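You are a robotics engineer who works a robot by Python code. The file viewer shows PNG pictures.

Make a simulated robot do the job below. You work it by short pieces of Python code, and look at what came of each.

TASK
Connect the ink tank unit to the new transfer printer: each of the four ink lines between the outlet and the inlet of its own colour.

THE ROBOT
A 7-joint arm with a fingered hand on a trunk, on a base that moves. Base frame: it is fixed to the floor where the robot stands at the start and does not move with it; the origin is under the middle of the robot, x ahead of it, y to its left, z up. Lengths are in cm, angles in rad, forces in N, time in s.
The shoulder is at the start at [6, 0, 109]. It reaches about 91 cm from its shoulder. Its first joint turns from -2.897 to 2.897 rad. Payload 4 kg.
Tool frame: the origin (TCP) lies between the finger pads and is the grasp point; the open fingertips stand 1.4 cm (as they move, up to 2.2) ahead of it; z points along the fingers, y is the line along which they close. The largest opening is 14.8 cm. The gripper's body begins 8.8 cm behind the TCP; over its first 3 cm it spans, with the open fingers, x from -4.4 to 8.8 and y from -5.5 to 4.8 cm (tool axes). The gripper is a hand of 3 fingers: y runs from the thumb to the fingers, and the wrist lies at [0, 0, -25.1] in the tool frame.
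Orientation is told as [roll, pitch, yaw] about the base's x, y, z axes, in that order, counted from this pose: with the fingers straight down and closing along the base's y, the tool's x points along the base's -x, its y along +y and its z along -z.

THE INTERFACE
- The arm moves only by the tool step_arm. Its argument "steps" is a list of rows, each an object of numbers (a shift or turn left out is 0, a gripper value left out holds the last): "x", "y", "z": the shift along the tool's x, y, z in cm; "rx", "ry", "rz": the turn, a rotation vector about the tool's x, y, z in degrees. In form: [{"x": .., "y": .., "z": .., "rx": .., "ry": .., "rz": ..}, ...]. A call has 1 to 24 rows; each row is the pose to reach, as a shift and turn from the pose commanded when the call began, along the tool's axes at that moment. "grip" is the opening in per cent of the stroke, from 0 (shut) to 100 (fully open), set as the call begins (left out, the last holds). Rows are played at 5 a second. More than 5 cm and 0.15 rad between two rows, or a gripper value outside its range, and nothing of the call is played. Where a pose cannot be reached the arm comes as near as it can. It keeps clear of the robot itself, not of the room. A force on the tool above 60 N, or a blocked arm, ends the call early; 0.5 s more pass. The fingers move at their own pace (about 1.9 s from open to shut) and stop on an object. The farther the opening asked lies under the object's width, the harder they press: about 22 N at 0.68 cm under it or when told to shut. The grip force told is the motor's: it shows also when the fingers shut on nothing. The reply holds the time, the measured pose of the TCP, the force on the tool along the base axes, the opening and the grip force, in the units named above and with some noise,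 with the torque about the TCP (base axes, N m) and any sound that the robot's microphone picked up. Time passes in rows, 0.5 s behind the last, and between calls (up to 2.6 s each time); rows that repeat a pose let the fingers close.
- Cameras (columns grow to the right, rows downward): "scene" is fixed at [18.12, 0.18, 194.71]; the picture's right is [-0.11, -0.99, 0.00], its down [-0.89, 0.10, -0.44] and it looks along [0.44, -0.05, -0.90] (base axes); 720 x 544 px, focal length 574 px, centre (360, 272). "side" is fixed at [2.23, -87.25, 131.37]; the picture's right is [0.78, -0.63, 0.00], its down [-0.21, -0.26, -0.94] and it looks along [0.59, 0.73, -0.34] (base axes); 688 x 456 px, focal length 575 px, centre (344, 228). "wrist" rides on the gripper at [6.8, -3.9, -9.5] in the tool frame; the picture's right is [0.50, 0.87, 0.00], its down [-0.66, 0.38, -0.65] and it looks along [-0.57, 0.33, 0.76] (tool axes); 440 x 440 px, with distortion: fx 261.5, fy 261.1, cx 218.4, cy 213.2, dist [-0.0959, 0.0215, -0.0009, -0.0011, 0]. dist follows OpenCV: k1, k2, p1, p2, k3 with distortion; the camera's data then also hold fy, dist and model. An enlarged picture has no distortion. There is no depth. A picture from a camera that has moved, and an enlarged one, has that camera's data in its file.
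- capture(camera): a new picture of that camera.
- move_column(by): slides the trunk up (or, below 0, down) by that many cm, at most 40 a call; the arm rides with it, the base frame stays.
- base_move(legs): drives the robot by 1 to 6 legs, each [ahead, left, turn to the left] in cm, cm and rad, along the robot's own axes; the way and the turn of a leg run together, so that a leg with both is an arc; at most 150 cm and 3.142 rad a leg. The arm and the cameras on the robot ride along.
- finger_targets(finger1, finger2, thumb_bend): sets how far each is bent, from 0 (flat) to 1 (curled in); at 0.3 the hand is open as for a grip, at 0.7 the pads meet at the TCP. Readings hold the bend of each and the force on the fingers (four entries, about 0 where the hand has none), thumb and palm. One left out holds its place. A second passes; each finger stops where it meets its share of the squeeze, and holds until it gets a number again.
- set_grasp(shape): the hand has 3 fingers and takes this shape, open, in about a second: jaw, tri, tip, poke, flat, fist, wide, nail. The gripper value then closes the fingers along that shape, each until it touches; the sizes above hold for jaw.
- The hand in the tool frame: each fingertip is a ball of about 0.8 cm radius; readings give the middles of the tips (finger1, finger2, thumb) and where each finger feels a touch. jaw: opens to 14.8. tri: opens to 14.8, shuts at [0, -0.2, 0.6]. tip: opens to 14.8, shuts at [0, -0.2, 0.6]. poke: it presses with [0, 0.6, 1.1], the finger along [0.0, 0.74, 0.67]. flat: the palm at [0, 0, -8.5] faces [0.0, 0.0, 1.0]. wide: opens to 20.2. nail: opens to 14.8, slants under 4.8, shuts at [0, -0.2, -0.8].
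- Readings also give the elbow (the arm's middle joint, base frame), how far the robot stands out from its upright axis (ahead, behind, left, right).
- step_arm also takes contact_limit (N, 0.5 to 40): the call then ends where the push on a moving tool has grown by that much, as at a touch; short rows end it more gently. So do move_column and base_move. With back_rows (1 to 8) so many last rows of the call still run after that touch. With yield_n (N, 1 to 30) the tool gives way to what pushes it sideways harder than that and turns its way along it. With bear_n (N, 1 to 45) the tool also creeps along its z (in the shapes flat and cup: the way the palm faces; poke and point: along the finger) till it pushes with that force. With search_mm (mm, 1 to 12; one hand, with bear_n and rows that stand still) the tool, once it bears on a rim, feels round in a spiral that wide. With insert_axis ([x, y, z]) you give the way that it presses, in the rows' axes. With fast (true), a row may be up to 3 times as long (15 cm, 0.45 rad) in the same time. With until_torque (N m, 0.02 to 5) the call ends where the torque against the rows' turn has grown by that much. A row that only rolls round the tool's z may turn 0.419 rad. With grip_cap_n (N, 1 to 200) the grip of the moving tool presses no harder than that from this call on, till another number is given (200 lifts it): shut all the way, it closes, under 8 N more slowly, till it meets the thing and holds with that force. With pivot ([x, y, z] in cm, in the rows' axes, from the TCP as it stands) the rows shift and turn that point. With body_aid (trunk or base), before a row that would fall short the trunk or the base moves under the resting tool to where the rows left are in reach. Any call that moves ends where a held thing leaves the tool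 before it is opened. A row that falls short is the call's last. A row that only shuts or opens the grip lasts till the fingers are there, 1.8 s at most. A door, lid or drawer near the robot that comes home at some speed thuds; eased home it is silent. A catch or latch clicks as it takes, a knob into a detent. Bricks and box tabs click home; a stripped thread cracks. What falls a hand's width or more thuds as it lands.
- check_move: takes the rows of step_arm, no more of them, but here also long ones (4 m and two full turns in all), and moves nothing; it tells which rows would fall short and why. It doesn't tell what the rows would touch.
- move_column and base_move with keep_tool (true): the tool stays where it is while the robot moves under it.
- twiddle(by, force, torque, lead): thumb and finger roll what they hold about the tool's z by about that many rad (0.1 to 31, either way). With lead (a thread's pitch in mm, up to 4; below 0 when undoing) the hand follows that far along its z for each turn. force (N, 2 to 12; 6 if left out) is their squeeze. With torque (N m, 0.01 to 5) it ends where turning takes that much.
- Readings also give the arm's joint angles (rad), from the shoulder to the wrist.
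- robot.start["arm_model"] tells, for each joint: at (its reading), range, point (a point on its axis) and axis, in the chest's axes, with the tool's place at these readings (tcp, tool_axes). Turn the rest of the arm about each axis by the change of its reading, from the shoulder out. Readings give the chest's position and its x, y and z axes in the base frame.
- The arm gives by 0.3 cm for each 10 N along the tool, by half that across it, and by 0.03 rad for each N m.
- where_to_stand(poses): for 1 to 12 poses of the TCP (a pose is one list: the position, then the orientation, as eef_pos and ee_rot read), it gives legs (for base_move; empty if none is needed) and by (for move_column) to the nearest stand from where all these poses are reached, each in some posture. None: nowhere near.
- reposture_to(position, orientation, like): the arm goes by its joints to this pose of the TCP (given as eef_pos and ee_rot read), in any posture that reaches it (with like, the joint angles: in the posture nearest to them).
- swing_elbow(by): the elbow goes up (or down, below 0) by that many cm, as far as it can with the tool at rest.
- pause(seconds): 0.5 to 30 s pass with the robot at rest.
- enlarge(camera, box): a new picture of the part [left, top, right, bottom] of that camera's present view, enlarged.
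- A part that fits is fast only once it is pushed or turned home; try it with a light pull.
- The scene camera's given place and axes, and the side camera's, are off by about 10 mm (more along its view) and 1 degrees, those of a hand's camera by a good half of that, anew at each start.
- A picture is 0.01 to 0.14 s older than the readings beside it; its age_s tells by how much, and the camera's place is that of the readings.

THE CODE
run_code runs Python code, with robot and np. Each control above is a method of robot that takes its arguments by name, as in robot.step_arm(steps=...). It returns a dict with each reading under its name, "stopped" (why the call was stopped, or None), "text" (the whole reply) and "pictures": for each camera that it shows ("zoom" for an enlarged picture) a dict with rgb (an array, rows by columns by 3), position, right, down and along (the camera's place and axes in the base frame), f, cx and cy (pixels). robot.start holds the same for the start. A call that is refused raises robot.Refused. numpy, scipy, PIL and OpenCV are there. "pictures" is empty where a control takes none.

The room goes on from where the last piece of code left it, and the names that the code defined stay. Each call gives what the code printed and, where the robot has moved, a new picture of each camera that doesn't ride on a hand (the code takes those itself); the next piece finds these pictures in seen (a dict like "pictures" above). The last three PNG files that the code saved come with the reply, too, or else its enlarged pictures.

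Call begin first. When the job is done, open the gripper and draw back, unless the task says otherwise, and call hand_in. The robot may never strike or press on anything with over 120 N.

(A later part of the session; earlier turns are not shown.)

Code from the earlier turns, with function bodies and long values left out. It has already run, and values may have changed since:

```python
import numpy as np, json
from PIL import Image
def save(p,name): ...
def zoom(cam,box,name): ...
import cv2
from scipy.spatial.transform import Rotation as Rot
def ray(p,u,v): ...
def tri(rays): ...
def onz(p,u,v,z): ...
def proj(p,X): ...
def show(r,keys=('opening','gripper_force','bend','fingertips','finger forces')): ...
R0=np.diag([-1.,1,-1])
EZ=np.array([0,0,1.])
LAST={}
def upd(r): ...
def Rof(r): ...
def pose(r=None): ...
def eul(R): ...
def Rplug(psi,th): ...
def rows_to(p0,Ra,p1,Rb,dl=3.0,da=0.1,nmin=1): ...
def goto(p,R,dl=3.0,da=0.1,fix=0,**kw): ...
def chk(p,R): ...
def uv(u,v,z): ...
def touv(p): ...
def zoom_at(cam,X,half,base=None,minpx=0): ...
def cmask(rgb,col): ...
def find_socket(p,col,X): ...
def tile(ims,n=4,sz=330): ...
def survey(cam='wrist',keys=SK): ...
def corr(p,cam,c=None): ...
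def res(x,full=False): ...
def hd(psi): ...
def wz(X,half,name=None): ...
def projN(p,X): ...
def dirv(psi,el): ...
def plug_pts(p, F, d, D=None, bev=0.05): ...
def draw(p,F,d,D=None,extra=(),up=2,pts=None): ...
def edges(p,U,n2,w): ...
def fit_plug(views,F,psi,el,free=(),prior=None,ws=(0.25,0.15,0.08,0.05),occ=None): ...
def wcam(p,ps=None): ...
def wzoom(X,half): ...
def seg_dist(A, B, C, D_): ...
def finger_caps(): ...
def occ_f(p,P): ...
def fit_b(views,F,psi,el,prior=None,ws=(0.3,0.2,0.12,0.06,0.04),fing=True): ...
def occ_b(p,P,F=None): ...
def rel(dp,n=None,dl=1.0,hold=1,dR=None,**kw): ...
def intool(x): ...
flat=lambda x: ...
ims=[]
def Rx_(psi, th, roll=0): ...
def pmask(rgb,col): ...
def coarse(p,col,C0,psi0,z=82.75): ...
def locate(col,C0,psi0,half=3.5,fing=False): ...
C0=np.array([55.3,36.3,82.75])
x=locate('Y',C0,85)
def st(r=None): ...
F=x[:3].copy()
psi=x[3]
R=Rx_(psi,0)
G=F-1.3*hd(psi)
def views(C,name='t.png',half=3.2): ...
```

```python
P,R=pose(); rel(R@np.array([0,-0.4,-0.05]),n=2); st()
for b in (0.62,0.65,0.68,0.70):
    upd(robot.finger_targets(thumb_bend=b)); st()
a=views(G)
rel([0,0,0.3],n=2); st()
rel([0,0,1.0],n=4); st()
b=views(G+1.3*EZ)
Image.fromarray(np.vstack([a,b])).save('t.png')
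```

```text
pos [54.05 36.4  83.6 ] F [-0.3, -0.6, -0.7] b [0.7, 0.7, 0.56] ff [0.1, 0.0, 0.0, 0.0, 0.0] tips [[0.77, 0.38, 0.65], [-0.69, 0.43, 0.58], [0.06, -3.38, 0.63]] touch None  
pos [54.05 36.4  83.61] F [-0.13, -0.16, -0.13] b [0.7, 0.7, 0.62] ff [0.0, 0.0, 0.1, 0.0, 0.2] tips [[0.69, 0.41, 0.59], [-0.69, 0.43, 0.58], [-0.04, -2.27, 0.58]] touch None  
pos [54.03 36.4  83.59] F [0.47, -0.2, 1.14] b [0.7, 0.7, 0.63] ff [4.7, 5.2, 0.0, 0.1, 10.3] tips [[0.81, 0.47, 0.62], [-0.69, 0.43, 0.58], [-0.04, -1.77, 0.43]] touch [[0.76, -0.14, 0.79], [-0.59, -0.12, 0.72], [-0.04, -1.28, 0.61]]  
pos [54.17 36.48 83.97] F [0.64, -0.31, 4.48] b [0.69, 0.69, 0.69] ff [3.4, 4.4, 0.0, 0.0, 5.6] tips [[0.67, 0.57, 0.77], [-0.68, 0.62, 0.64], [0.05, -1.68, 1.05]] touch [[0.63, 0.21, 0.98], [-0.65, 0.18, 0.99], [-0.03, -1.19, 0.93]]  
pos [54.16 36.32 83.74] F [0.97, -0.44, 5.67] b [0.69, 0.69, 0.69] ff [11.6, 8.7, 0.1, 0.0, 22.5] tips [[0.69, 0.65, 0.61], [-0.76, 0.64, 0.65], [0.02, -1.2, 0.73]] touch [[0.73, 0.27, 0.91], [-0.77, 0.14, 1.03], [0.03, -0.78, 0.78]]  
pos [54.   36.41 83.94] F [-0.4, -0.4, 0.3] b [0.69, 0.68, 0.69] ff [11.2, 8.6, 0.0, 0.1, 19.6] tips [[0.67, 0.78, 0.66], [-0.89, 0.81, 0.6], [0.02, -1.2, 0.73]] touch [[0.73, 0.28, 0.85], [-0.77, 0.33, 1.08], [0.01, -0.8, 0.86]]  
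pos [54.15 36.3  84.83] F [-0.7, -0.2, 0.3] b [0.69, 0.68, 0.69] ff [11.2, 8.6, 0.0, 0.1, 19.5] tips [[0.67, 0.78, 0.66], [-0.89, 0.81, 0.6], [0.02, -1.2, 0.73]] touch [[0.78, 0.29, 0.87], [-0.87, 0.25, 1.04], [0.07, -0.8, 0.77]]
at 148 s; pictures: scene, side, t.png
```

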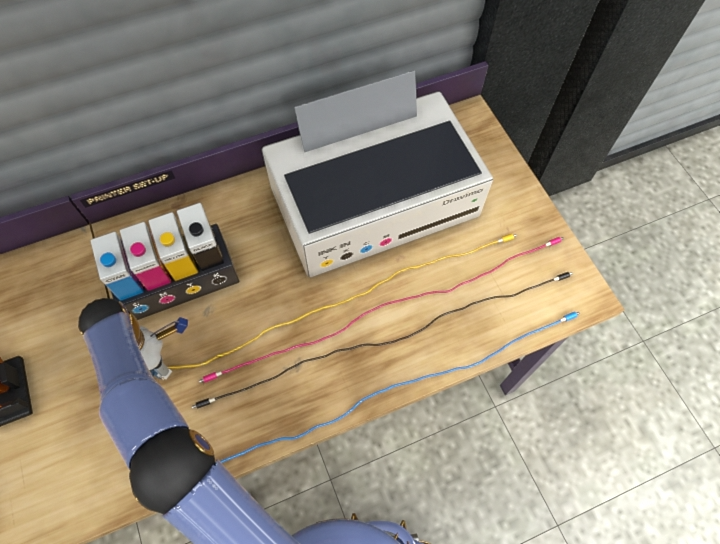

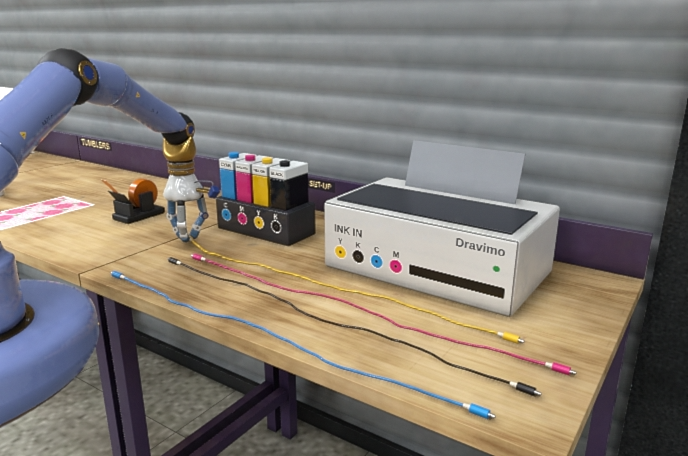

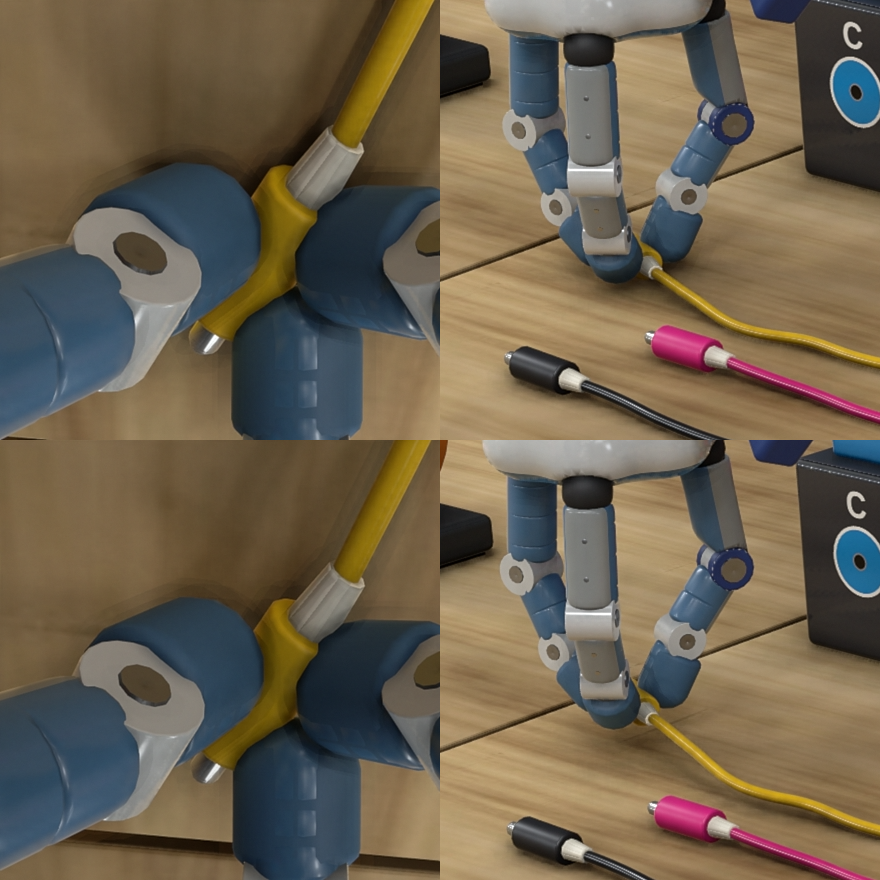

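```python
sd0=corr(robot.start['pictures']['side'],'side'); P0=np.array([27.05,-28.86,121.02])
e=R0@np.array([0.866,0.5,0]); nrm=np.cross(e,EZ); nrm*=np.sign(nrm@(sd0['position']-P0))
for nm,(u,v),off in (('base',(207,45),0),('knuckle',(187,226),0.8),('dj',(249,330),0.75),('tipend',(338,385),0),('tipbottom',(308,408),0),('kn_out',(157,226),0.8),('dj_out',(222,335),0.75),('cap_out',(243,370),0),
                     ('n_knuckle',(152,667-456),0.8),('n_dj',(232,768-456),0.75),('n_end',(338,790-456),0)):
    o,d=ray(sd0,175+(u-344)/3.508,95+(v-228)/3.508); t=((P0+off*nrm-o)@nrm)/(d@nrm); X=o+t*d-P0
    print(nm,round(X@e,2),round(-X[2],2))
P,R=pose(); v1=wzoom(P+R@np.array([0,-0.3,1]),2.6)
xx,sd,E=fit_b([v1],P+R@np.array([-1.3,-0.3,1.05]),85,0,fing=False,ws=(0.1,0.06,0.04)); print(intool(xx),xx,sd)
Image.fromarray(draw(v1,xx[:3],dirv(*xx[3:5]),pts=E[0])).save('t.png')
```

```text
base 3.53 -9.04
knuckle 4.49 -4.06
dj 3.09 -1.01
tipend 0.78 0.82
tipbottom 1.73 1.5
kn_out 5.33 -4.07
dj_out 3.87 -0.88
cap_out 3.52 0.3
n_knuckle 5.41 -4.5
n_dj 3.51 -1.55
n_end 0.64 -0.73
(array([-1.44, -0.22,  1.22]), array([-1.  , -0.  , -0.05])) [54.5  37.72 83.62 84.96  3.42] [0.02 0.05 0.06 0.91 3.69]
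at 148 s; pictures: t.png
```

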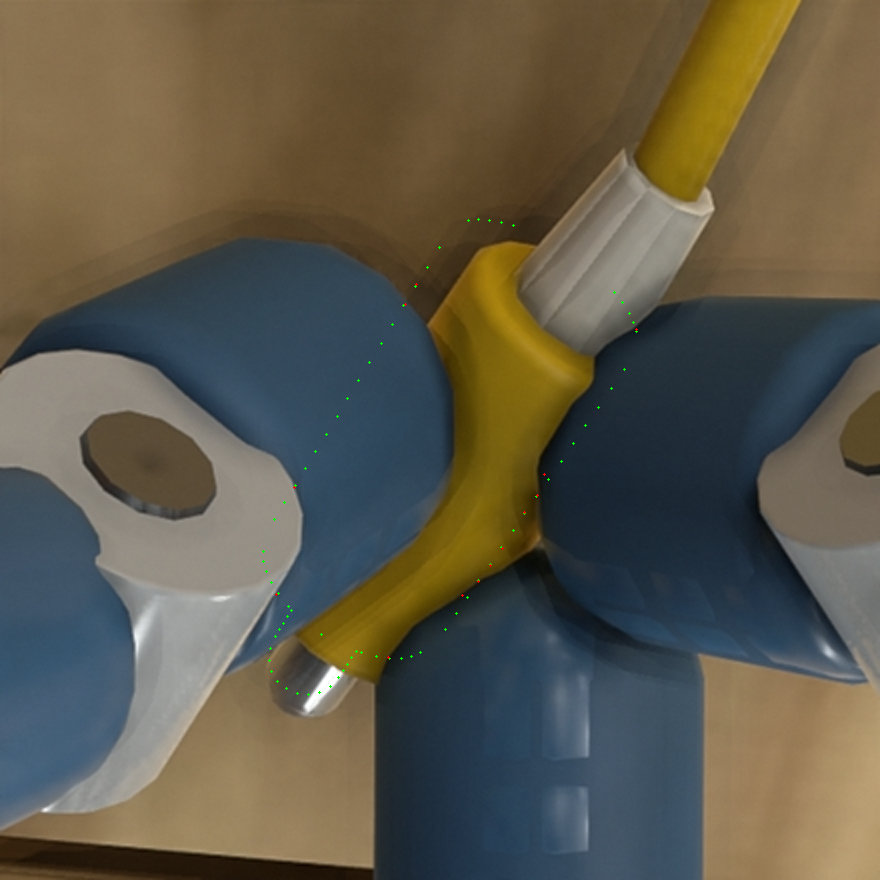

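```python
rel([0,0,-1.5],n=12,contact_limit=2.5); st()
upd(robot.finger_targets(thumb_bend=0.56)); st()
P,R=pose(); rel(R@np.array([0,0.4,-0.2]),n=2); rel([0,0,3],dl=1)
C0=np.array([54.4,36.4,82.75])
upd(robot.finger_targets(finger1=0.70,finger2=0.70,thumb_bend=0.55))
def tipworld(R,t): return R@np.array(t)
def grasp_pose(F,psi,th,roll,gb,side=-1.45):
    # barrel axis passes the tool's x=0 plane at z=zb; returns TCP with finger1's ball 0.8 over the table
    R=Rx_(psi,th,roll); d=hd(psi); s=np.cross(EZ,d)
    mid=R@np.array([0,0.4,0.6]); f1=R@np.array([0.75,0.4,0.6])
    P=F-gb*d; P=P-mid+s*(0.4-side); P[2]=82.1+0.8-f1[2]
    return P,R
R=Rx_(85,30,6); print([ (R@np.array(t))[2] for t in LAST['fingertips']])
P,R=grasp_pose(C0+1.26*hd(85),85,30,6,1.7); print(P)
goto(P+3*EZ,R); upd(robot.pause(seconds=0.5))
x=locate('Y',C0,85)
save(robot.capture(camera='wrist')['pictures']['wrist'],'w.png')
```

```text
pos [54.07 36.29 83.85] F [0.4, -0.6, 1.3] b [0.69, 0.68, 0.69] ff [11.4, 8.5, 0.1, 0.0, 19.6] tips [[0.62, 0.8, 0.61], [-0.89, 0.81, 0.6], [0.02, -1.2, 0.73]] touch [[0.8, 0.33, 0.9], [-0.8, 0.27, 1.02], [0.06, -0.84, 0.87]] STOP stopped in row 11: the force on the tool changed by as much as was asked; the commanded pose now lies on the row's line, as far along as the tool got 
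pos [54.07 36.29 83.81] F [-0.14, 0.2, 0.36] b [0.7, 0.7, 0.55] ff [0.0, 0.0, 0.1, 0.0, 0.0] tips [[0.73, 0.34, 0.5], [-0.69, 0.41, 0.63], [-0.07, -3.58, 0.66]] touch None  
[np.float64(-0.7581014273028045), np.float64(-0.1566404485437356), np.float64(-0.8985847485931182)]
[52.94 35.78 83.75]
plug Y [55.89 37.79 82.47 87.59 -0.  ] iou 0.46 sd [0.   0.04 0.02 0.2  0.  ]
at 157 s; pictures: scene, side, loc.png, w.png
```

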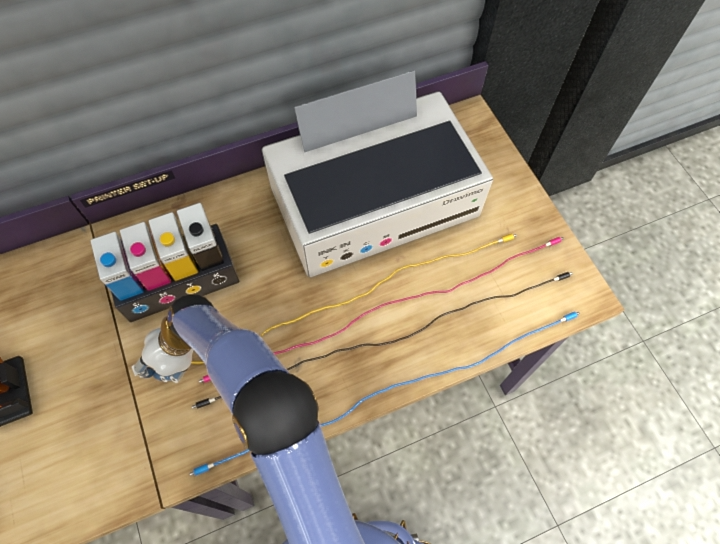

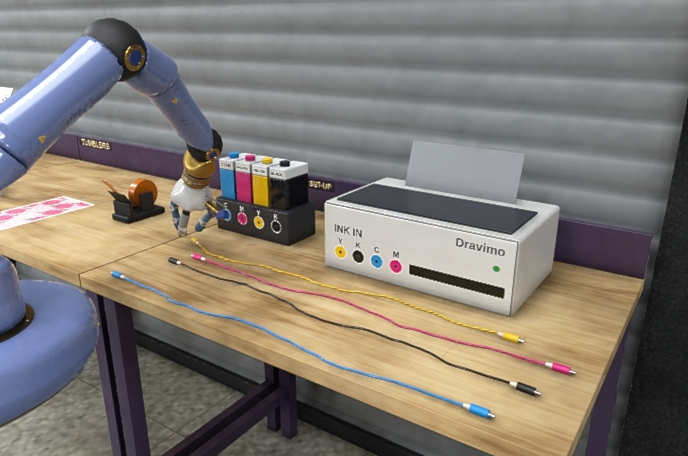

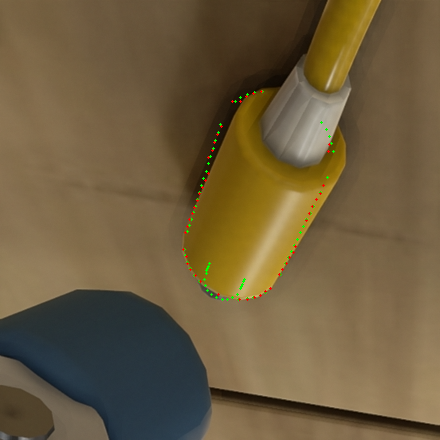

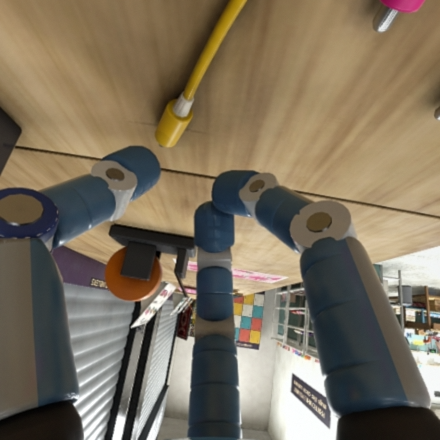

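```python
goto(C0+5*EZ+np.array([-1.5,0,0]),Rx_(85,0)); upd(robot.pause(seconds=0.5))
x=locate('Y',C0,85); F=x[:3].copy(); psi=x[3]
F=onz_F=F+(82.75-F[2])*(F-wcam(robot.capture(camera='wrist')['pictures']['wrist'])['position'])/(F[2]-pose()[0][2]-9.5); print(F)
P,R=grasp_pose(F,psi,30,6,1.7)
goto(P+1.8*EZ,R,fix=1); upd(robot.pause(seconds=0.5))
v=wzoom(F-0.9*hd(psi),2.6)
x,sd,E=fit_b([v],F,psi,0,prior=flat,fing=False,ws=(0.25,0.2,0.12,0.06,0.04)); print(x,sd)
Image.fromarray(draw(v,x[:3],dirv(*x[3:5]),pts=E[0],up=1)).save('t.png')
```

```text
pose error 0.34 0.32
plug Y [55.82 37.46 82.83 84.59  0.  ] iou 0.86 sd [0.   0.02 0.04 0.14 0.  ]
[55.82 37.51 82.75]
[55.92 37.34 82.84 84.57  0.  ] [0.   0.02 0.01 0.12 0.  ]
at 162 s; pictures: scene, side, loc.png, t.png
```

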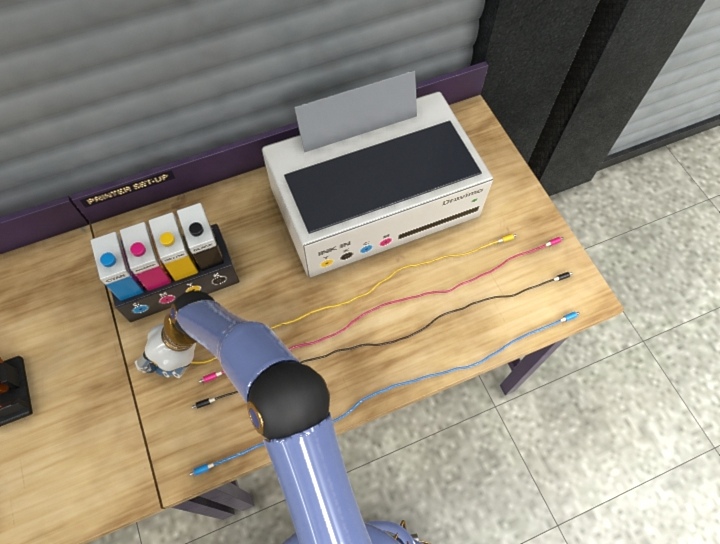

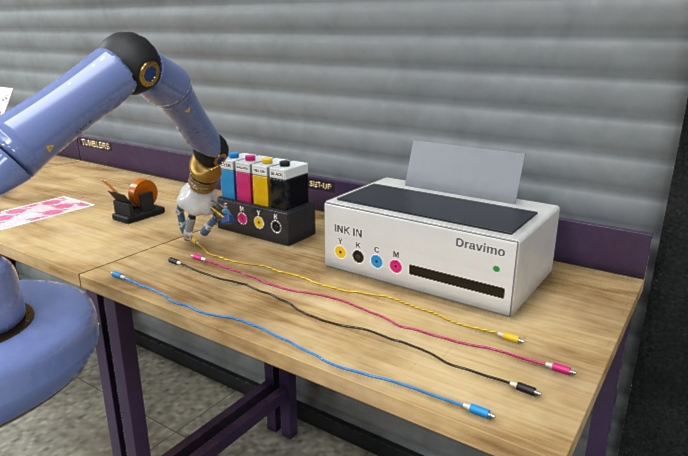

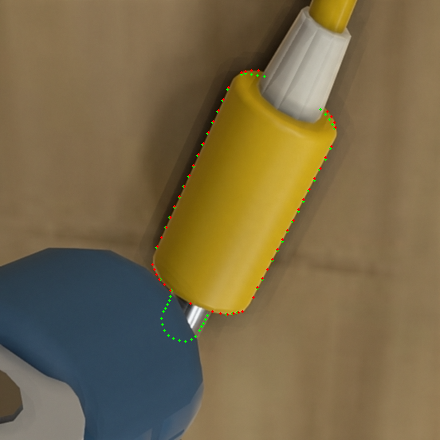

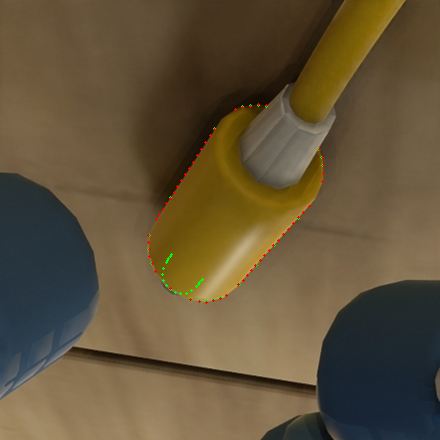

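```python
F=x[:3].copy(); psi=x[3]
P,R=grasp_pose(F,psi,30,6,1.7)
goto(P+0.6*EZ,R,dl=0.4); st()
rel([0,0,-1.0],n=20,contact_limit=2); st()
upd(robot.pause(seconds=0.5)); st()
G=F-1.7*hd(psi)
a=views(G)
rel(-0.35*np.cross(EZ,hd(psi)),n=2); st()
upd(robot.finger_targets(thumb_bend=0.71)); st()
upd(robot.pause(seconds=1)); st()
b=views(G)
rel([0,0,0.4],n=2); st()
rel([0,0,1.0],n=4); st()
c=views(G+1.3*EZ)
Image.fromarray(np.vstack([a,b,c])).save('t.png')
```

```text
pos [54.21 35.56 84.28] F [0.3, -0.5, -0.4] b [0.7, 0.7, 0.55] ff [0.1, 0.0, 0.0, 0.0, 0.1] tips [[0.72, 0.26, 0.65], [-0.69, 0.41, 0.63], [0.02, -3.64, 0.59]] touch None  
pos [54.45 35.61 83.91] F [-0.5, -0.8, 0.3] b [0.7, 0.7, 0.54] ff [0.0, 0.1, 0.0, 0.1, 0.3] tips [[0.72, 0.26, 0.65], [-0.69, 0.41, 0.63], [0.05, -3.64, 0.57]] touch [None, None, [0.56, -3.83, 1.4]] STOP stopped in row 10: the force on the tool changed by as much as was asked; the commanded pose now lies on the row's line, as far along as the tool got 
pos [54.47 35.59 83.96] F [-0.17, -0.45, 0.78] b [0.7, 0.7, 0.55] ff [0.0, 0.1, 0.0, 0.0, 1.0] tips [[0.72, 0.26, 0.65], [-0.69, 0.41, 0.63], [0.03, -3.48, 0.6]] touch [None, None, [0.5, -3.87, 1.44]]  
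pos [54.64 35.46 83.92] F [0.6, 0.4, 0.7] b [0.7, 0.7, 0.55] ff [0.0, 0.0, 0.0, 0.0, 0.0] tips [[0.72, 0.26, 0.65], [-0.69, 0.41, 0.63], [0.0, -3.57, 0.62]] touch None  
pos [54.77 35.51 84.06] F [0.74, -0.17, 2.91] b [0.68, 0.7, 0.7] ff [2.9, 0.9, 0.0, 0.0, 5.2] tips [[0.82, 0.65, 0.76], [-0.69, 0.41, 0.63], [-0.03, -1.49, 0.97]] touch [[0.78, 0.08, 0.87], [-0.66, 0.11, 1.28], [0.16, -1.0, 1.08]]  
pos [54.79 35.51 84.08] F [1.53, -0.21, 4.12] b [0.69, 0.7, 0.7] ff [3.7, 0.1, 0.0, 0.0, 5.7] tips [[0.82, 0.65, 0.76], [-0.64, 0.45, 0.66], [-0.03, -1.35, 1.02]] touch [[0.76, 0.14, 0.85], None, [0.17, -0.88, 1.23]]  
pos [54.67 35.54 84.4 ] F [0.0, -0.5, -0.7] b [0.68, 0.7, 0.7] ff [5.9, 0.3, 0.0, 0.1, 5.7] tips [[0.9, 0.73, 0.68], [-0.68, 0.37, 0.68], [0.01, -1.19, 1.13]] touch [[0.9, 0.04, 1.01], [-0.61, 0.29, 1.46], [0.3, -0.69, 1.24]]  
pos [54.57 35.59 85.28] F [-0.2, -0.2, -0.3] b [0.68, 0.7, 0.7] ff [8.2, 0.1, 0.1, 0.0, 8.2] tips [[0.88, 0.46, 0.75], [-0.68, 0.37, 0.68], [0.01, -1.19, 1.13]] touch [[0.91, 0.13, 1.32], None, [0.32, -0.75, 1.27]]
at 172 s; pictures: scene, side, t.png
```

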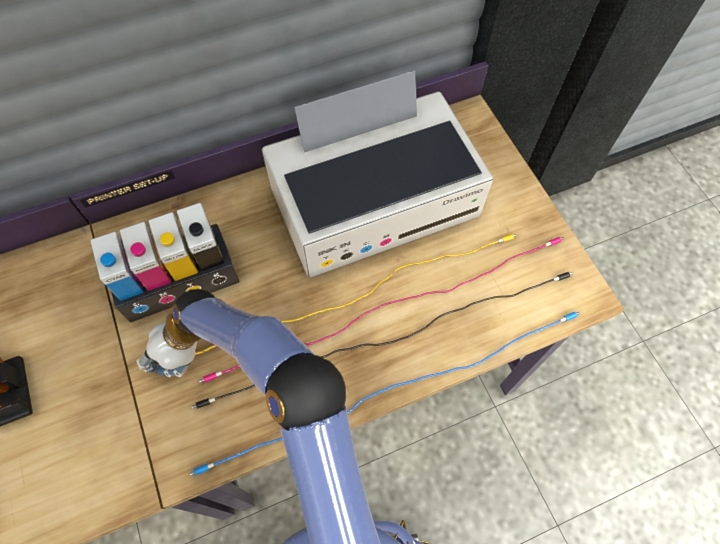

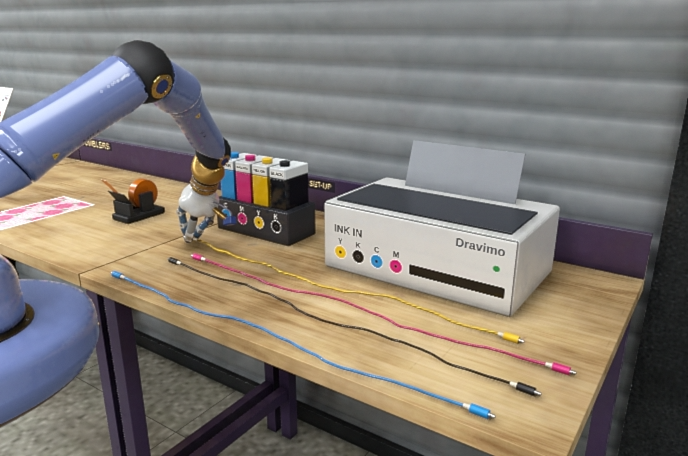

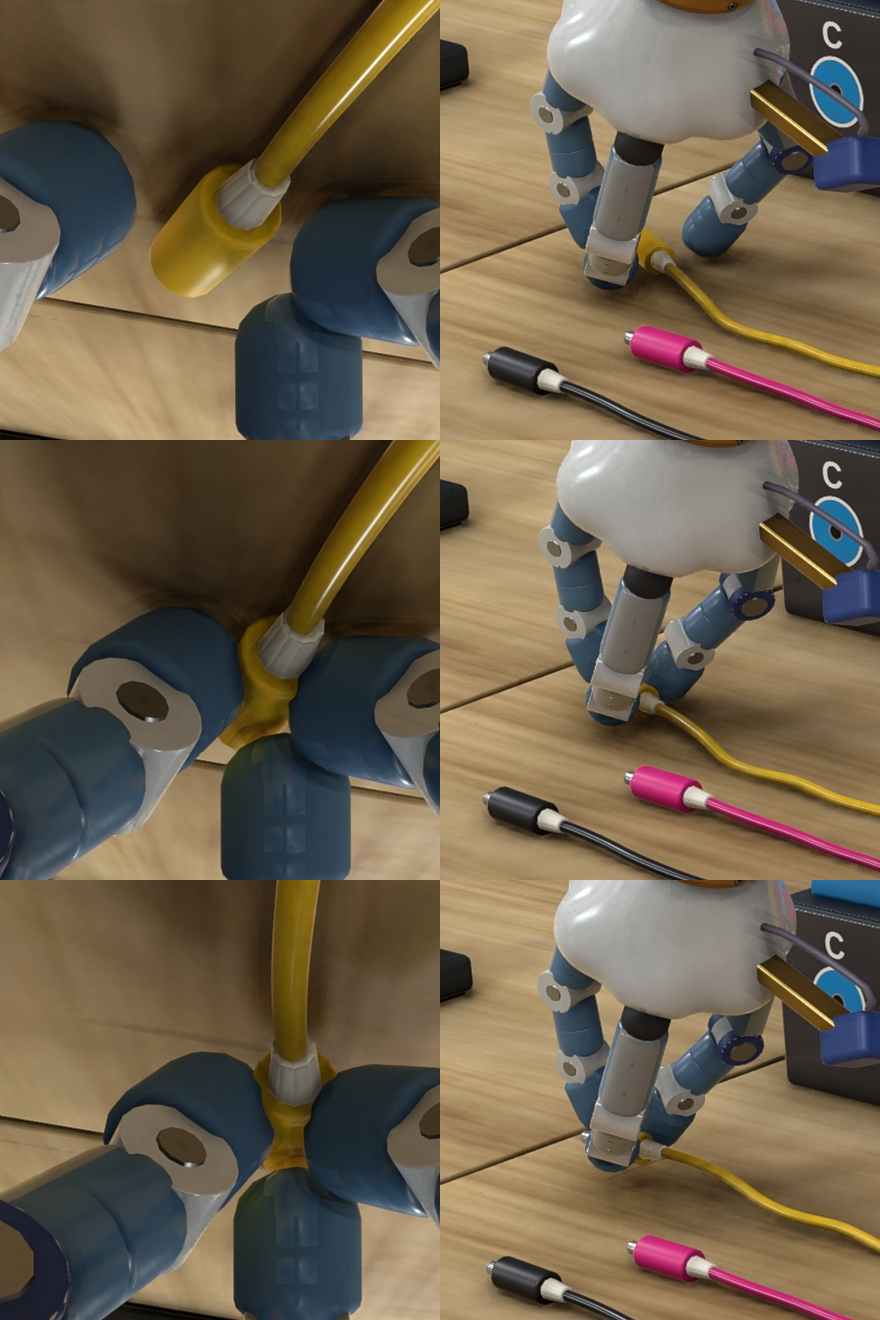

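```python
rel([0,0,-1.6],n=12,contact_limit=2.5); st()
upd(robot.finger_targets(finger1=0.62,thumb_bend=0.6)); st()
rel([0,0,4],dl=0.7)
E1=np.array([0.866,0.5,0]); S1=np.array([-0.5,0.866,0])
def dtool(th): return E1*np.cos(np.radians(th))+EZ*np.sin(np.radians(th))
def RE(psi,th):
    d=dtool(th); u=dtool(th-90); T=np.column_stack([d,np.cross(u,d),u]); W=np.column_stack([hd(psi),np.cross(EZ,hd(psi)),EZ])
    U,_,Vt=np.linalg.svd(W@T.T); return U@Vt
upd(robot.finger_targets(finger2=0.55,thumb_bend=0.55)); upd(robot.finger_targets(finger1=1.0)); st()
C0=np.array([55.4,36.4,82.75])
goto(C0+7*EZ+np.array([-3,0,0]),RE(105,30)); 
goto(C0+4*EZ,RE(105,45)); upd(robot.pause(seconds=0.5)); print(LAST['joint angles'])
save(robot.capture(camera='wrist')['pictures']['wrist'],'w.png')
x=locate('Y',C0,105)
```

```text
pos [54.63 35.45 84.34] F [-0.6, 0.7, 0.6] b [0.68, 0.7, 0.7] ff [5.8, 0.7, 0.0, 0.1, 6.0] tips [[0.97, 0.85, 0.65], [-0.66, 0.3, 0.57], [-0.01, -1.11, 1.09]] touch [[0.83, 0.26, 1.19], [-0.49, 0.3, 1.52], [0.28, -0.56, 1.26]] STOP stopped in row 11: the force on the tool changed by as much as was asked; the commanded pose now lies on the row's line, as far along as the tool got 
pos [54.63 35.46 84.34] F [0.32, 0.03, 0.53] b [0.62, 0.7, 0.61] ff [0.2, 0.0, 0.0, 0.1, 0.1] tips [[1.84, 1.15, 0.57], [-0.71, 0.4, 0.54], [0.06, -2.7, 0.63]] touch None  
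pos [54.59 35.48 88.39] F [-0.01, 0.01, -0.08] b [0.88, 0.55, 0.56] ff [0.0, 0.0, 0.0, 0.1, 0.0] tips [[-1.68, -0.95, -2.13], [-3.13, 1.78, 0.67], [0.0, -3.67, 0.59]] touch None  
[-0.222, 1.031, 0.208, 1.276, 0.773, 0.948, -0.955]
Traceback (most recent call last):
  File "code28", line 15, in <module>
    x=locate('Y',C0,105)
  File "code21", line 29, in locate
    v=wzoom(C0,half); F,psi,s=coarse(v,col,C0,psi0)
                              ~~~~~~^^^^^^^^^^^^^^^
  File "code21", line 19, in coarse
    i=min(cand,key=lambda i:np.linalg.norm(cen[i]-c0)); vs,us=np.nonzero(lab==i)
ValueError: min() iterable argument is empty
at 187 s; pictures: scene, side, w.png
```

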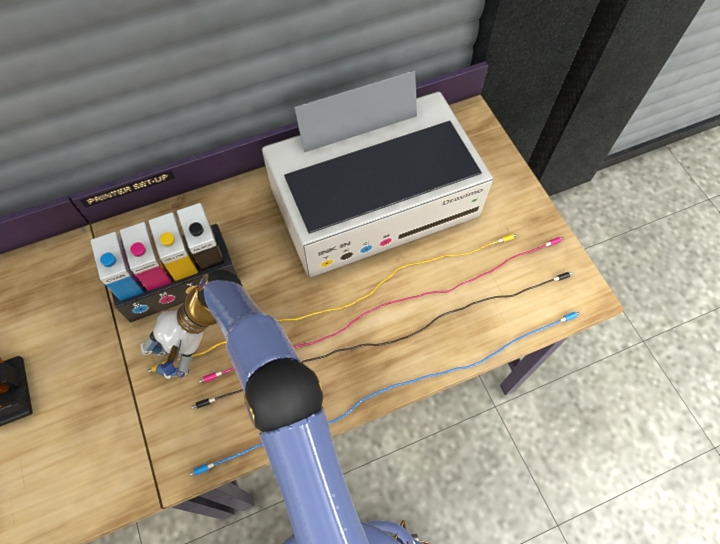

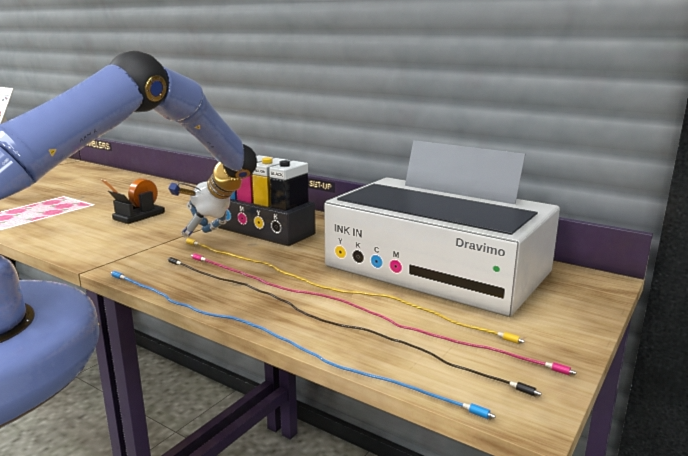

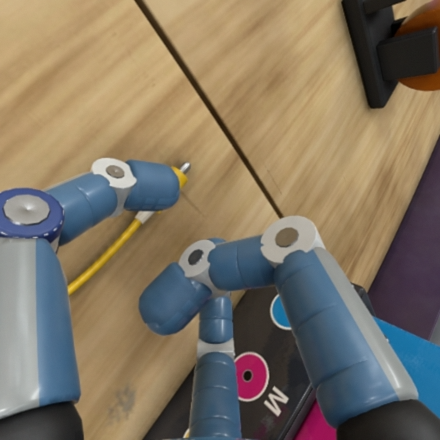

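```python
goto(C0+4*EZ+2.5*np.cross(EZ,hd(105))-0.5*hd(105),RE(105,45)); upd(robot.pause(seconds=0.5))
save(robot.capture(camera='wrist')['pictures']['wrist'],'w.png')
x=locate('Y',C0,105)
```

```text
plug Y [ 54.59  37.44  82.79 107.17  -0.  ] iou 0.95 sd [0.01 0.01 0.02 0.16 0.  ]
at 188 s; pictures: scene, side, w.png, loc.png
```

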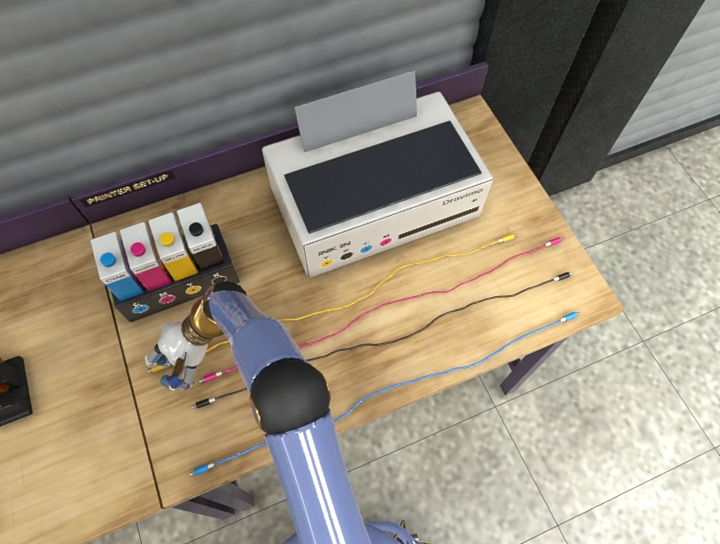

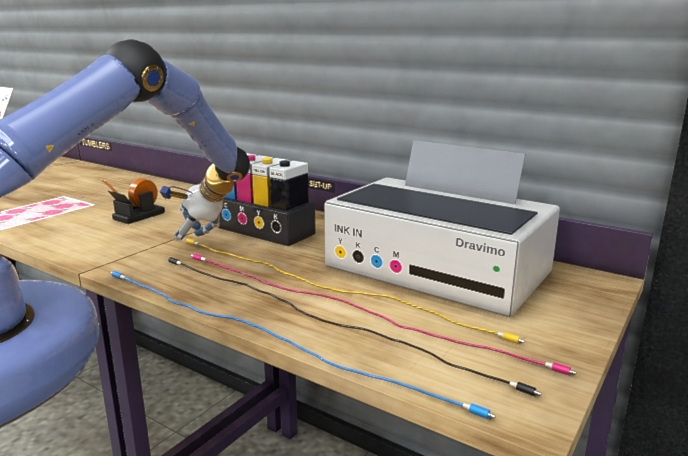

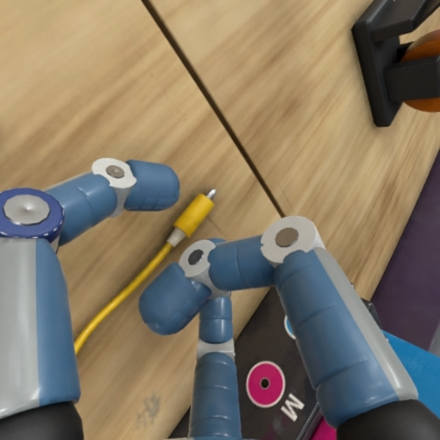

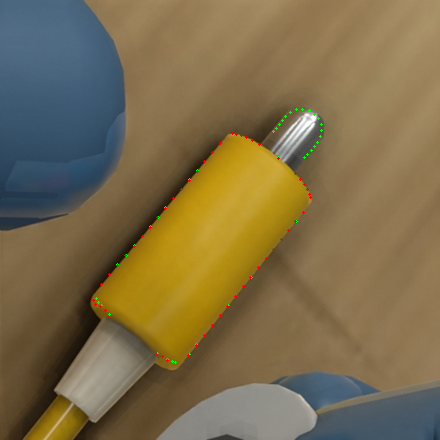

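```python
def st(r=None):
    r=r or LAST
    ff=r['finger forces']; t=r.get('touch') or [None]*3
    f=lambda v:None if v is None else np.round([np.dot(v,E1),np.dot(v,S1),v[2]],2).tolist()
    print('pos',np.array(r['eef_pos']),'F',r.get('mean force',r['ft_force']),'b',r['bend'],'ff',[ff[0],ff[1],ff[4]],'tips',[f(v) for v in r['fingertips'][1:]],'touch',[f(v) for v in t],('STOP '+r['stopped'][:70]) if r['stopped'] else '',[l for l in r['text'].split('\n') if 'sound' in l or 'hear' in l or 'click' in l] or '')
TH=45; PE=-0.67*E1+0.6*EZ
F=x[:3].copy(); psi=x[3]; R=RE(psi,TH); G=F-1.7*hd(psi); G[2]=82.75
upd(robot.finger_targets(finger2=0.63,thumb_bend=0.63))
goto(G+2.3*EZ-R@PE,R,fix=1); st()
goto(G+1.0*EZ-R@PE,R,dl=0.4); st()
rel([0,0,-1.2],n=24,contact_limit=2); st()
a=views(G)
upd(robot.finger_targets(finger2=0.66,thumb_bend=0.66)); st()
rel([0,0,-0.6],n=12,contact_limit=2.5); st()
b=views(G)
upd(robot.finger_targets(finger2=0.71,thumb_bend=0.71)); st()
upd(robot.pause(seconds=1)); st()
c=views(G)
Image.fromarray(np.vstack([a,b,c])).save('t.png')
```

```text
pos [55.17 35.79 85.87] F [-0.4, 0.3, 0.3] b [1.0, 0.63, 0.64] ff [0.0, 0.0, 0.0] tips [[-0.98, 1.82, 0.57], [-0.78, -1.2, -0.05]] touch [None, None, None]  
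pos [54.88 35.84 84.65] F [-0.2, 0.2, -0.3] b [1.0, 0.63, 0.64] ff [0.0, 0.1, 0.0] tips [[-0.98, 1.82, 0.57], [-0.78, -1.2, -0.05]] touch [None, None, None]  
Traceback (most recent call last):
  File "code30", line 12, in <module>
    rel([0,0,-1.2],n=24,contact_limit=2); st()
    ~~~^^^^^^^^^^^^^^^^^^^^^^^^^^^^^^^^^
  File "code15", line 7, in rel
    r=upd(robot.step_arm(steps=rows+[rows[-1]]*hold,**kw))
          ~~~~~~~~~~~~~~^^^^^^^^^^^^^^^^^^^^^^^^^^^^^^^^^
Refused: the rows must be a list of 1 to 24 entries
at 192 s; pictures: scene, side
```

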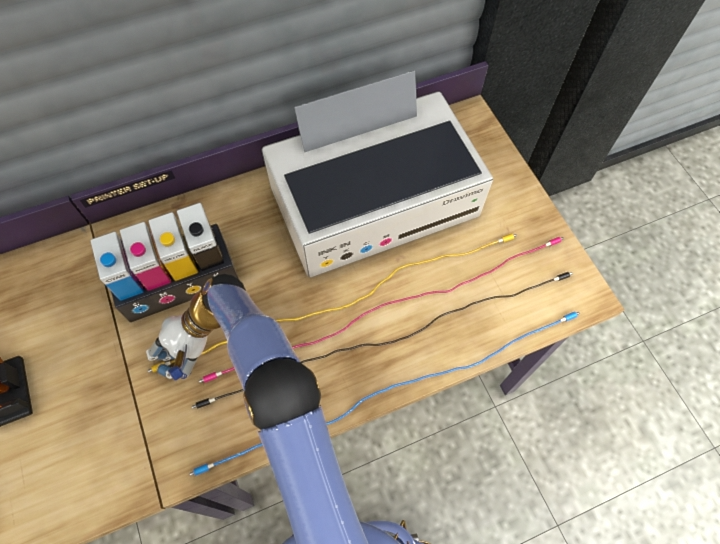

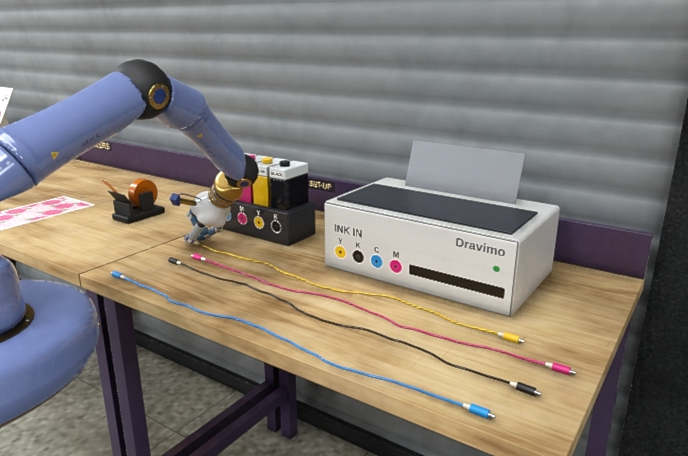

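```python
upd(robot.pause(seconds=1)); st(); print(LAST['fingertips'])
a=views(G)
rel([0,0,2],n=2)
for t in ((0.6,0.6),(0.63,0.63),(0.66,0.66),(0.6,0.6),(0.63,0.63)):
    upd(robot.finger_targets(finger2=t[0],thumb_bend=t[1])); st()
```

```text
pos [54.88 35.84 84.66] F [0.22, -0.17, -0.14] b [1.0, 0.63, 0.64] ff [0.0, 0.1, 0.1] tips [[-0.98, 1.82, 0.57], [-0.78, -1.2, -0.05]] touch [None, None, None]  
[[-1.77, -0.99, -4.45], [-1.76, 1.08, 0.57], [-0.08, -1.43, -0.05]]
pos [54.82 35.84 86.64] F [-0.2, 0.0, -0.14] b [1.0, 0.6, 0.61] ff [0.0, 0.1, 0.1] tips [[-1.37, 2.29, 0.62], [-0.89, -1.61, -0.1]] touch [None, None, None]  
pos [54.82 35.84 86.64] F [0.21, -0.37, -0.11] b [1.0, 0.63, 0.64] ff [0.0, 0.1, 0.1] tips [[-1.0, 1.89, 0.52], [-0.59, -1.09, -0.28]] touch [None, None, None]  
pos [54.82 35.84 86.64] F [-0.13, -0.23, 0.25] b [1.0, 0.66, 0.67] ff [0.1, 0.0, 0.1] tips [[-0.73, 1.32, 0.59], [-0.47, -0.71, 0.01]] touch [None, None, None]  
pos [54.82 35.84 86.64] F [-0.13, -0.1, 0.19] b [1.0, 0.6, 0.61] ff [0.0, 0.0, 0.0] tips [[-1.41, 2.27, 0.58], [-0.9, -1.57, -0.12]] touch [None, None, None]  
pos [54.82 35.84 86.64] F [-0.01, 0.03, 0.08] b [1.0, 0.63, 0.64] ff [0.0, 0.0, 0.0] tips [[-0.94, 1.85, 0.59], [-0.64, -1.17, -0.18]] touch [None, None, None]
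at 198 s; pictures: scene, side, t.png
```

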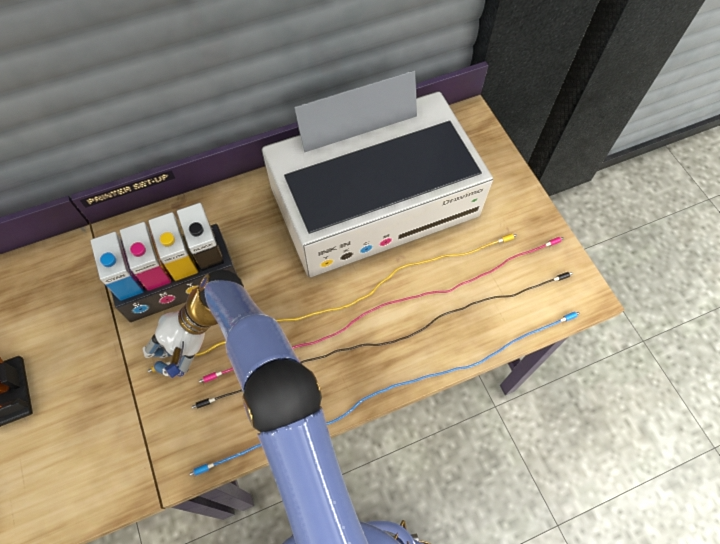

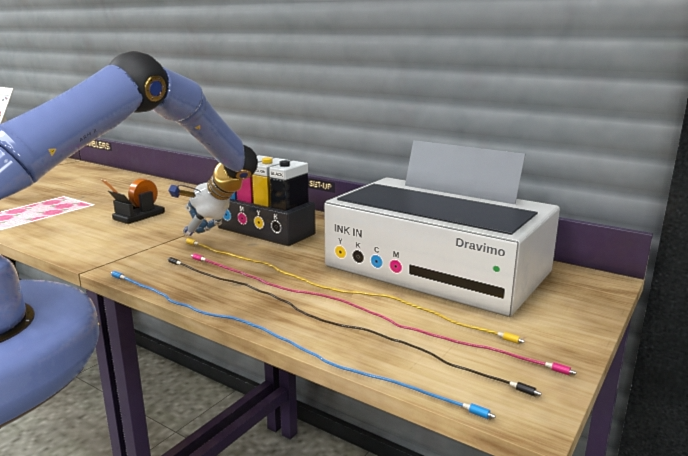

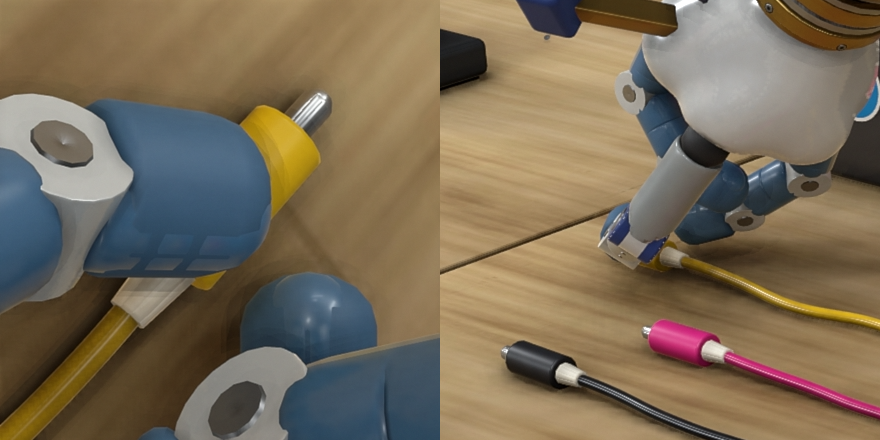

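```python
rel([0,0,2],n=2)
def ft(**k):
    r=upd(robot.finger_targets(**k)); print(k,r['bend'],r['fingertips']); return r
ft(finger2=0.3); upd(robot.pause(seconds=1)); ft(thumb_bend=0.63); ft(finger2=0.6); upd(robot.pause(seconds=1)); st(); ft(finger2=0.66); ft(thumb_bend=0.66)
ft(finger1=0.85,finger2=0.55); ft(thumb_bend=0.6); ft(thumb_bend=0.66); ft(finger1=0.8); ft(thumb_bend=0.65)
```

```text
{'finger2': 0.3} [1.0, 0.37, 0.64] [[-1.77, -0.99, -4.45], [-6.04, 3.56, 0.83], [0.03, -1.33, -0.18]]
{'thumb_bend': 0.63} [1.0, 0.3, 0.65] [[-1.77, -0.99, -4.45], [-7.03, 4.07, 0.61], [0.08, -1.03, -0.42]]
{'finger2': 0.6} [1.0, 0.52, 0.64] [[-1.77, -0.99, -4.45], [-3.32, 1.87, 1.15], [-0.1, -1.18, -0.27]]
pos [54.9  36.03 88.69] F [-0.1, 0.14, -0.18] b [1.0, 0.6, 0.64] ff [0.0, 0.1, 0.0] tips [[-1.31, 2.22, 0.63], [-0.58, -1.14, -0.24]] touch [None, None, None]  
{'finger2': 0.66} [1.0, 0.66, 0.64] [[-1.77, -0.99, -4.45], [-1.4, 0.83, 0.55], [0.07, -1.28, -0.24]]
{'thumb_bend': 0.66} [1.0, 0.66, 0.67] [[-1.77, -0.99, -4.45], [-1.27, 0.68, 0.63], [0.07, -0.77, -0.1]]
{'finger1': 0.85, 'finger2': 0.55} [0.88, 0.55, 0.67] [[-1.28, -0.63, -2.3], [-3.07, 1.81, 0.53], [0.07, -0.77, -0.1]]
{'thumb_bend': 0.6} [0.85, 0.55, 0.61] [[-1.22, -0.68, -1.77], [-3.07, 1.81, 0.53], [0.03, -1.79, -0.15]]
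{'thumb_bend': 0.66} [0.85, 0.55, 0.67] [[-1.22, -0.68, -1.77], [-3.07, 1.81, 0.53], [-0.06, -0.77, -0.19]]
{'finger1': 0.8} [0.82, 0.55, 0.67] [[-1.02, -0.55, -1.15], [-3.07, 1.81, 0.53], [-0.05, -0.85, 0.0]]
{'thumb_bend': 0.65} [0.8, 0.55, 0.65] [[-0.92, -0.35, -0.9], [-3.07, 1.81, 0.53], [-0.02, -1.61, 0.47]]
at 211 s; pictures: scene, side
```

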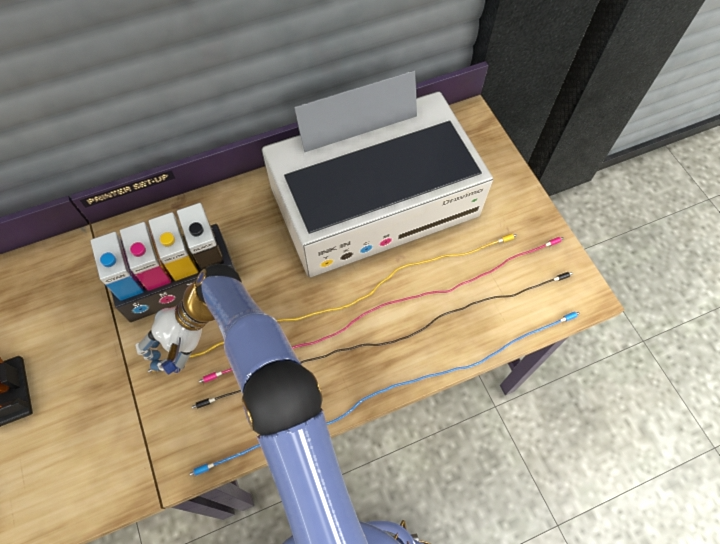

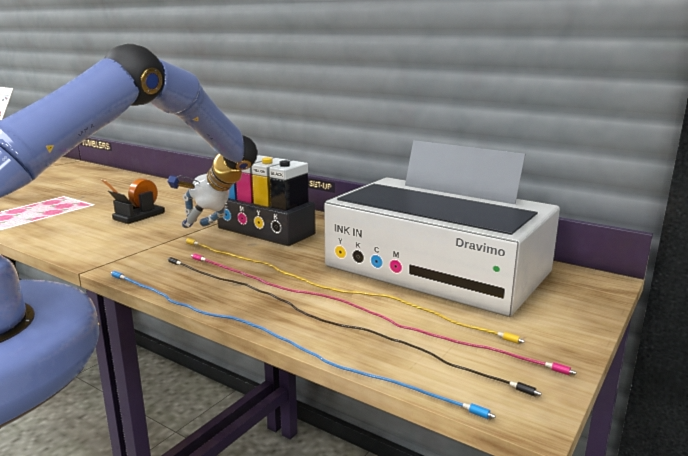

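```python
ft(thumb_bend=0.665); ft(finger1=1.0,finger2=0.615); upd(robot.pause(seconds=1)); st()
R=RE(psi,TH); Lw=np.cross(EZ,hd(psi)); print('S1 in world . left',(R@S1)@Lw)
off=0.4*S1   # barrel towards finger 2
goto(G+2.3*EZ-R@(PE+off),R,fix=1); st()
goto(G+1.1*EZ-R@(PE+off),R,dl=0.4); st()
rel([0,0,-1.1],n=22,contact_limit=2); st()
a=views(G)
rel([0,0,0.1]); rel(R@(0.25*S1)); ft(finger2=0.655); st()
rel([0,0,-0.7],n=14,contact_limit=2.5); st()
b=views(G)
ft(finger2=0.73); st()
upd(robot.pause(seconds=1)); st()
c=views(G)
Image.fromarray(np.vstack([a,b,c])).save('t.png')
```

```text
{'thumb_bend': 0.665} [0.8, 0.55, 0.66] [[-0.92, -0.35, -0.9], [-3.07, 1.81, 0.53], [0.01, -1.61, 0.61]]
{'finger1': 1.0, 'finger2': 0.615} [0.93, 0.61, 0.67] [[-1.97, -1.03, -3.14], [-2.08, 1.23, 0.57], [-0.03, -1.33, 0.52]]
pos [54.9  36.03 88.69] F [-0.23, -0.08, -0.17] b [1.0, 0.61, 0.67] ff [0.0, 0.1, 0.0] tips [[-1.19, 2.11, 0.57], [-0.37, -0.68, -0.07]] touch [None, None, None]  
S1 in world . left -0.9999779997579946
pos [54.64 35.79 85.86] F [-0.1, 0.1, -0.1] b [1.0, 0.61, 0.67] ff [0.0, 0.0, 0.0] tips [[-1.19, 2.11, 0.57], [-0.37, -0.68, -0.07]] touch [None, None, None]  
pos [54.81 35.69 84.74] F [0.6, 0.0, 0.4] b [1.0, 0.61, 0.67] ff [0.0, 0.1, 0.1] tips [[-1.19, 2.11, 0.57], [-0.37, -0.68, -0.07]] touch [None, None, None]  
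pos [54.81 35.65 84.15] F [-0.3, 0.2, 3.3] b [1.0, 0.61, 0.67] ff [0.0, 3.5, 0.0] tips [[-1.19, 2.11, 0.57], [-0.35, -0.51, -0.36]] touch [None, [-1.48, 1.76, 1.48], None] STOP stopped in row 16: the force on the tool changed by as much as was ask 
{'finger2': 0.655} [1.0, 0.64, 0.67] [[-1.77, -1.04, -4.44], [-1.58, 0.97, 0.57], [0.03, -0.93, -0.19]]
pos [55.14 35.71 84.13] F [-0.21, -0.17, 0.22] b [1.0, 0.64, 0.67] ff [0.0, 0.0, 0.5] tips [[-0.88, 1.63, 0.57], [-0.44, -0.82, -0.19]] touch [None, None, [-0.75, -0.43, 0.61]]  
pos [55.16 35.71 84.09] F [0.5, 0.3, -0.3] b [1.0, 0.64, 0.65] ff [0.1, 0.1, 0.1] tips [[-0.88, 1.63, 0.57], [-0.41, -0.73, -0.45]] touch [None, None, None] STOP stopped in row 4: the force on the tool changed by as much as was aske 
{'finger2': 0.73} [1.0, 0.71, 0.66] [[-1.77, -1.04, -4.44], [-0.54, 0.34, 0.53], [0.0, -0.64, -0.4]]
pos [55.17 35.7  84.12] F [-0.1, -0.12, 0.66] b [1.0, 0.71, 0.66] ff [0.0, 0.0, 0.0] tips [[-0.3, 0.56, 0.53], [-0.32, -0.55, -0.4]] touch [None, None, None]  
pos [55.01 35.61 84.14] F [0.22, 0.05, 1.26] b [1.0, 0.71, 0.67] ff [0.0, 0.0, 4.2] tips [[-0.3, 0.56, 0.53], [-0.38, -0.54, -0.15]] touch [None, None, [-0.7, -0.35, 0.4]]
at 227 s; pictures: scene, side, t.png
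```

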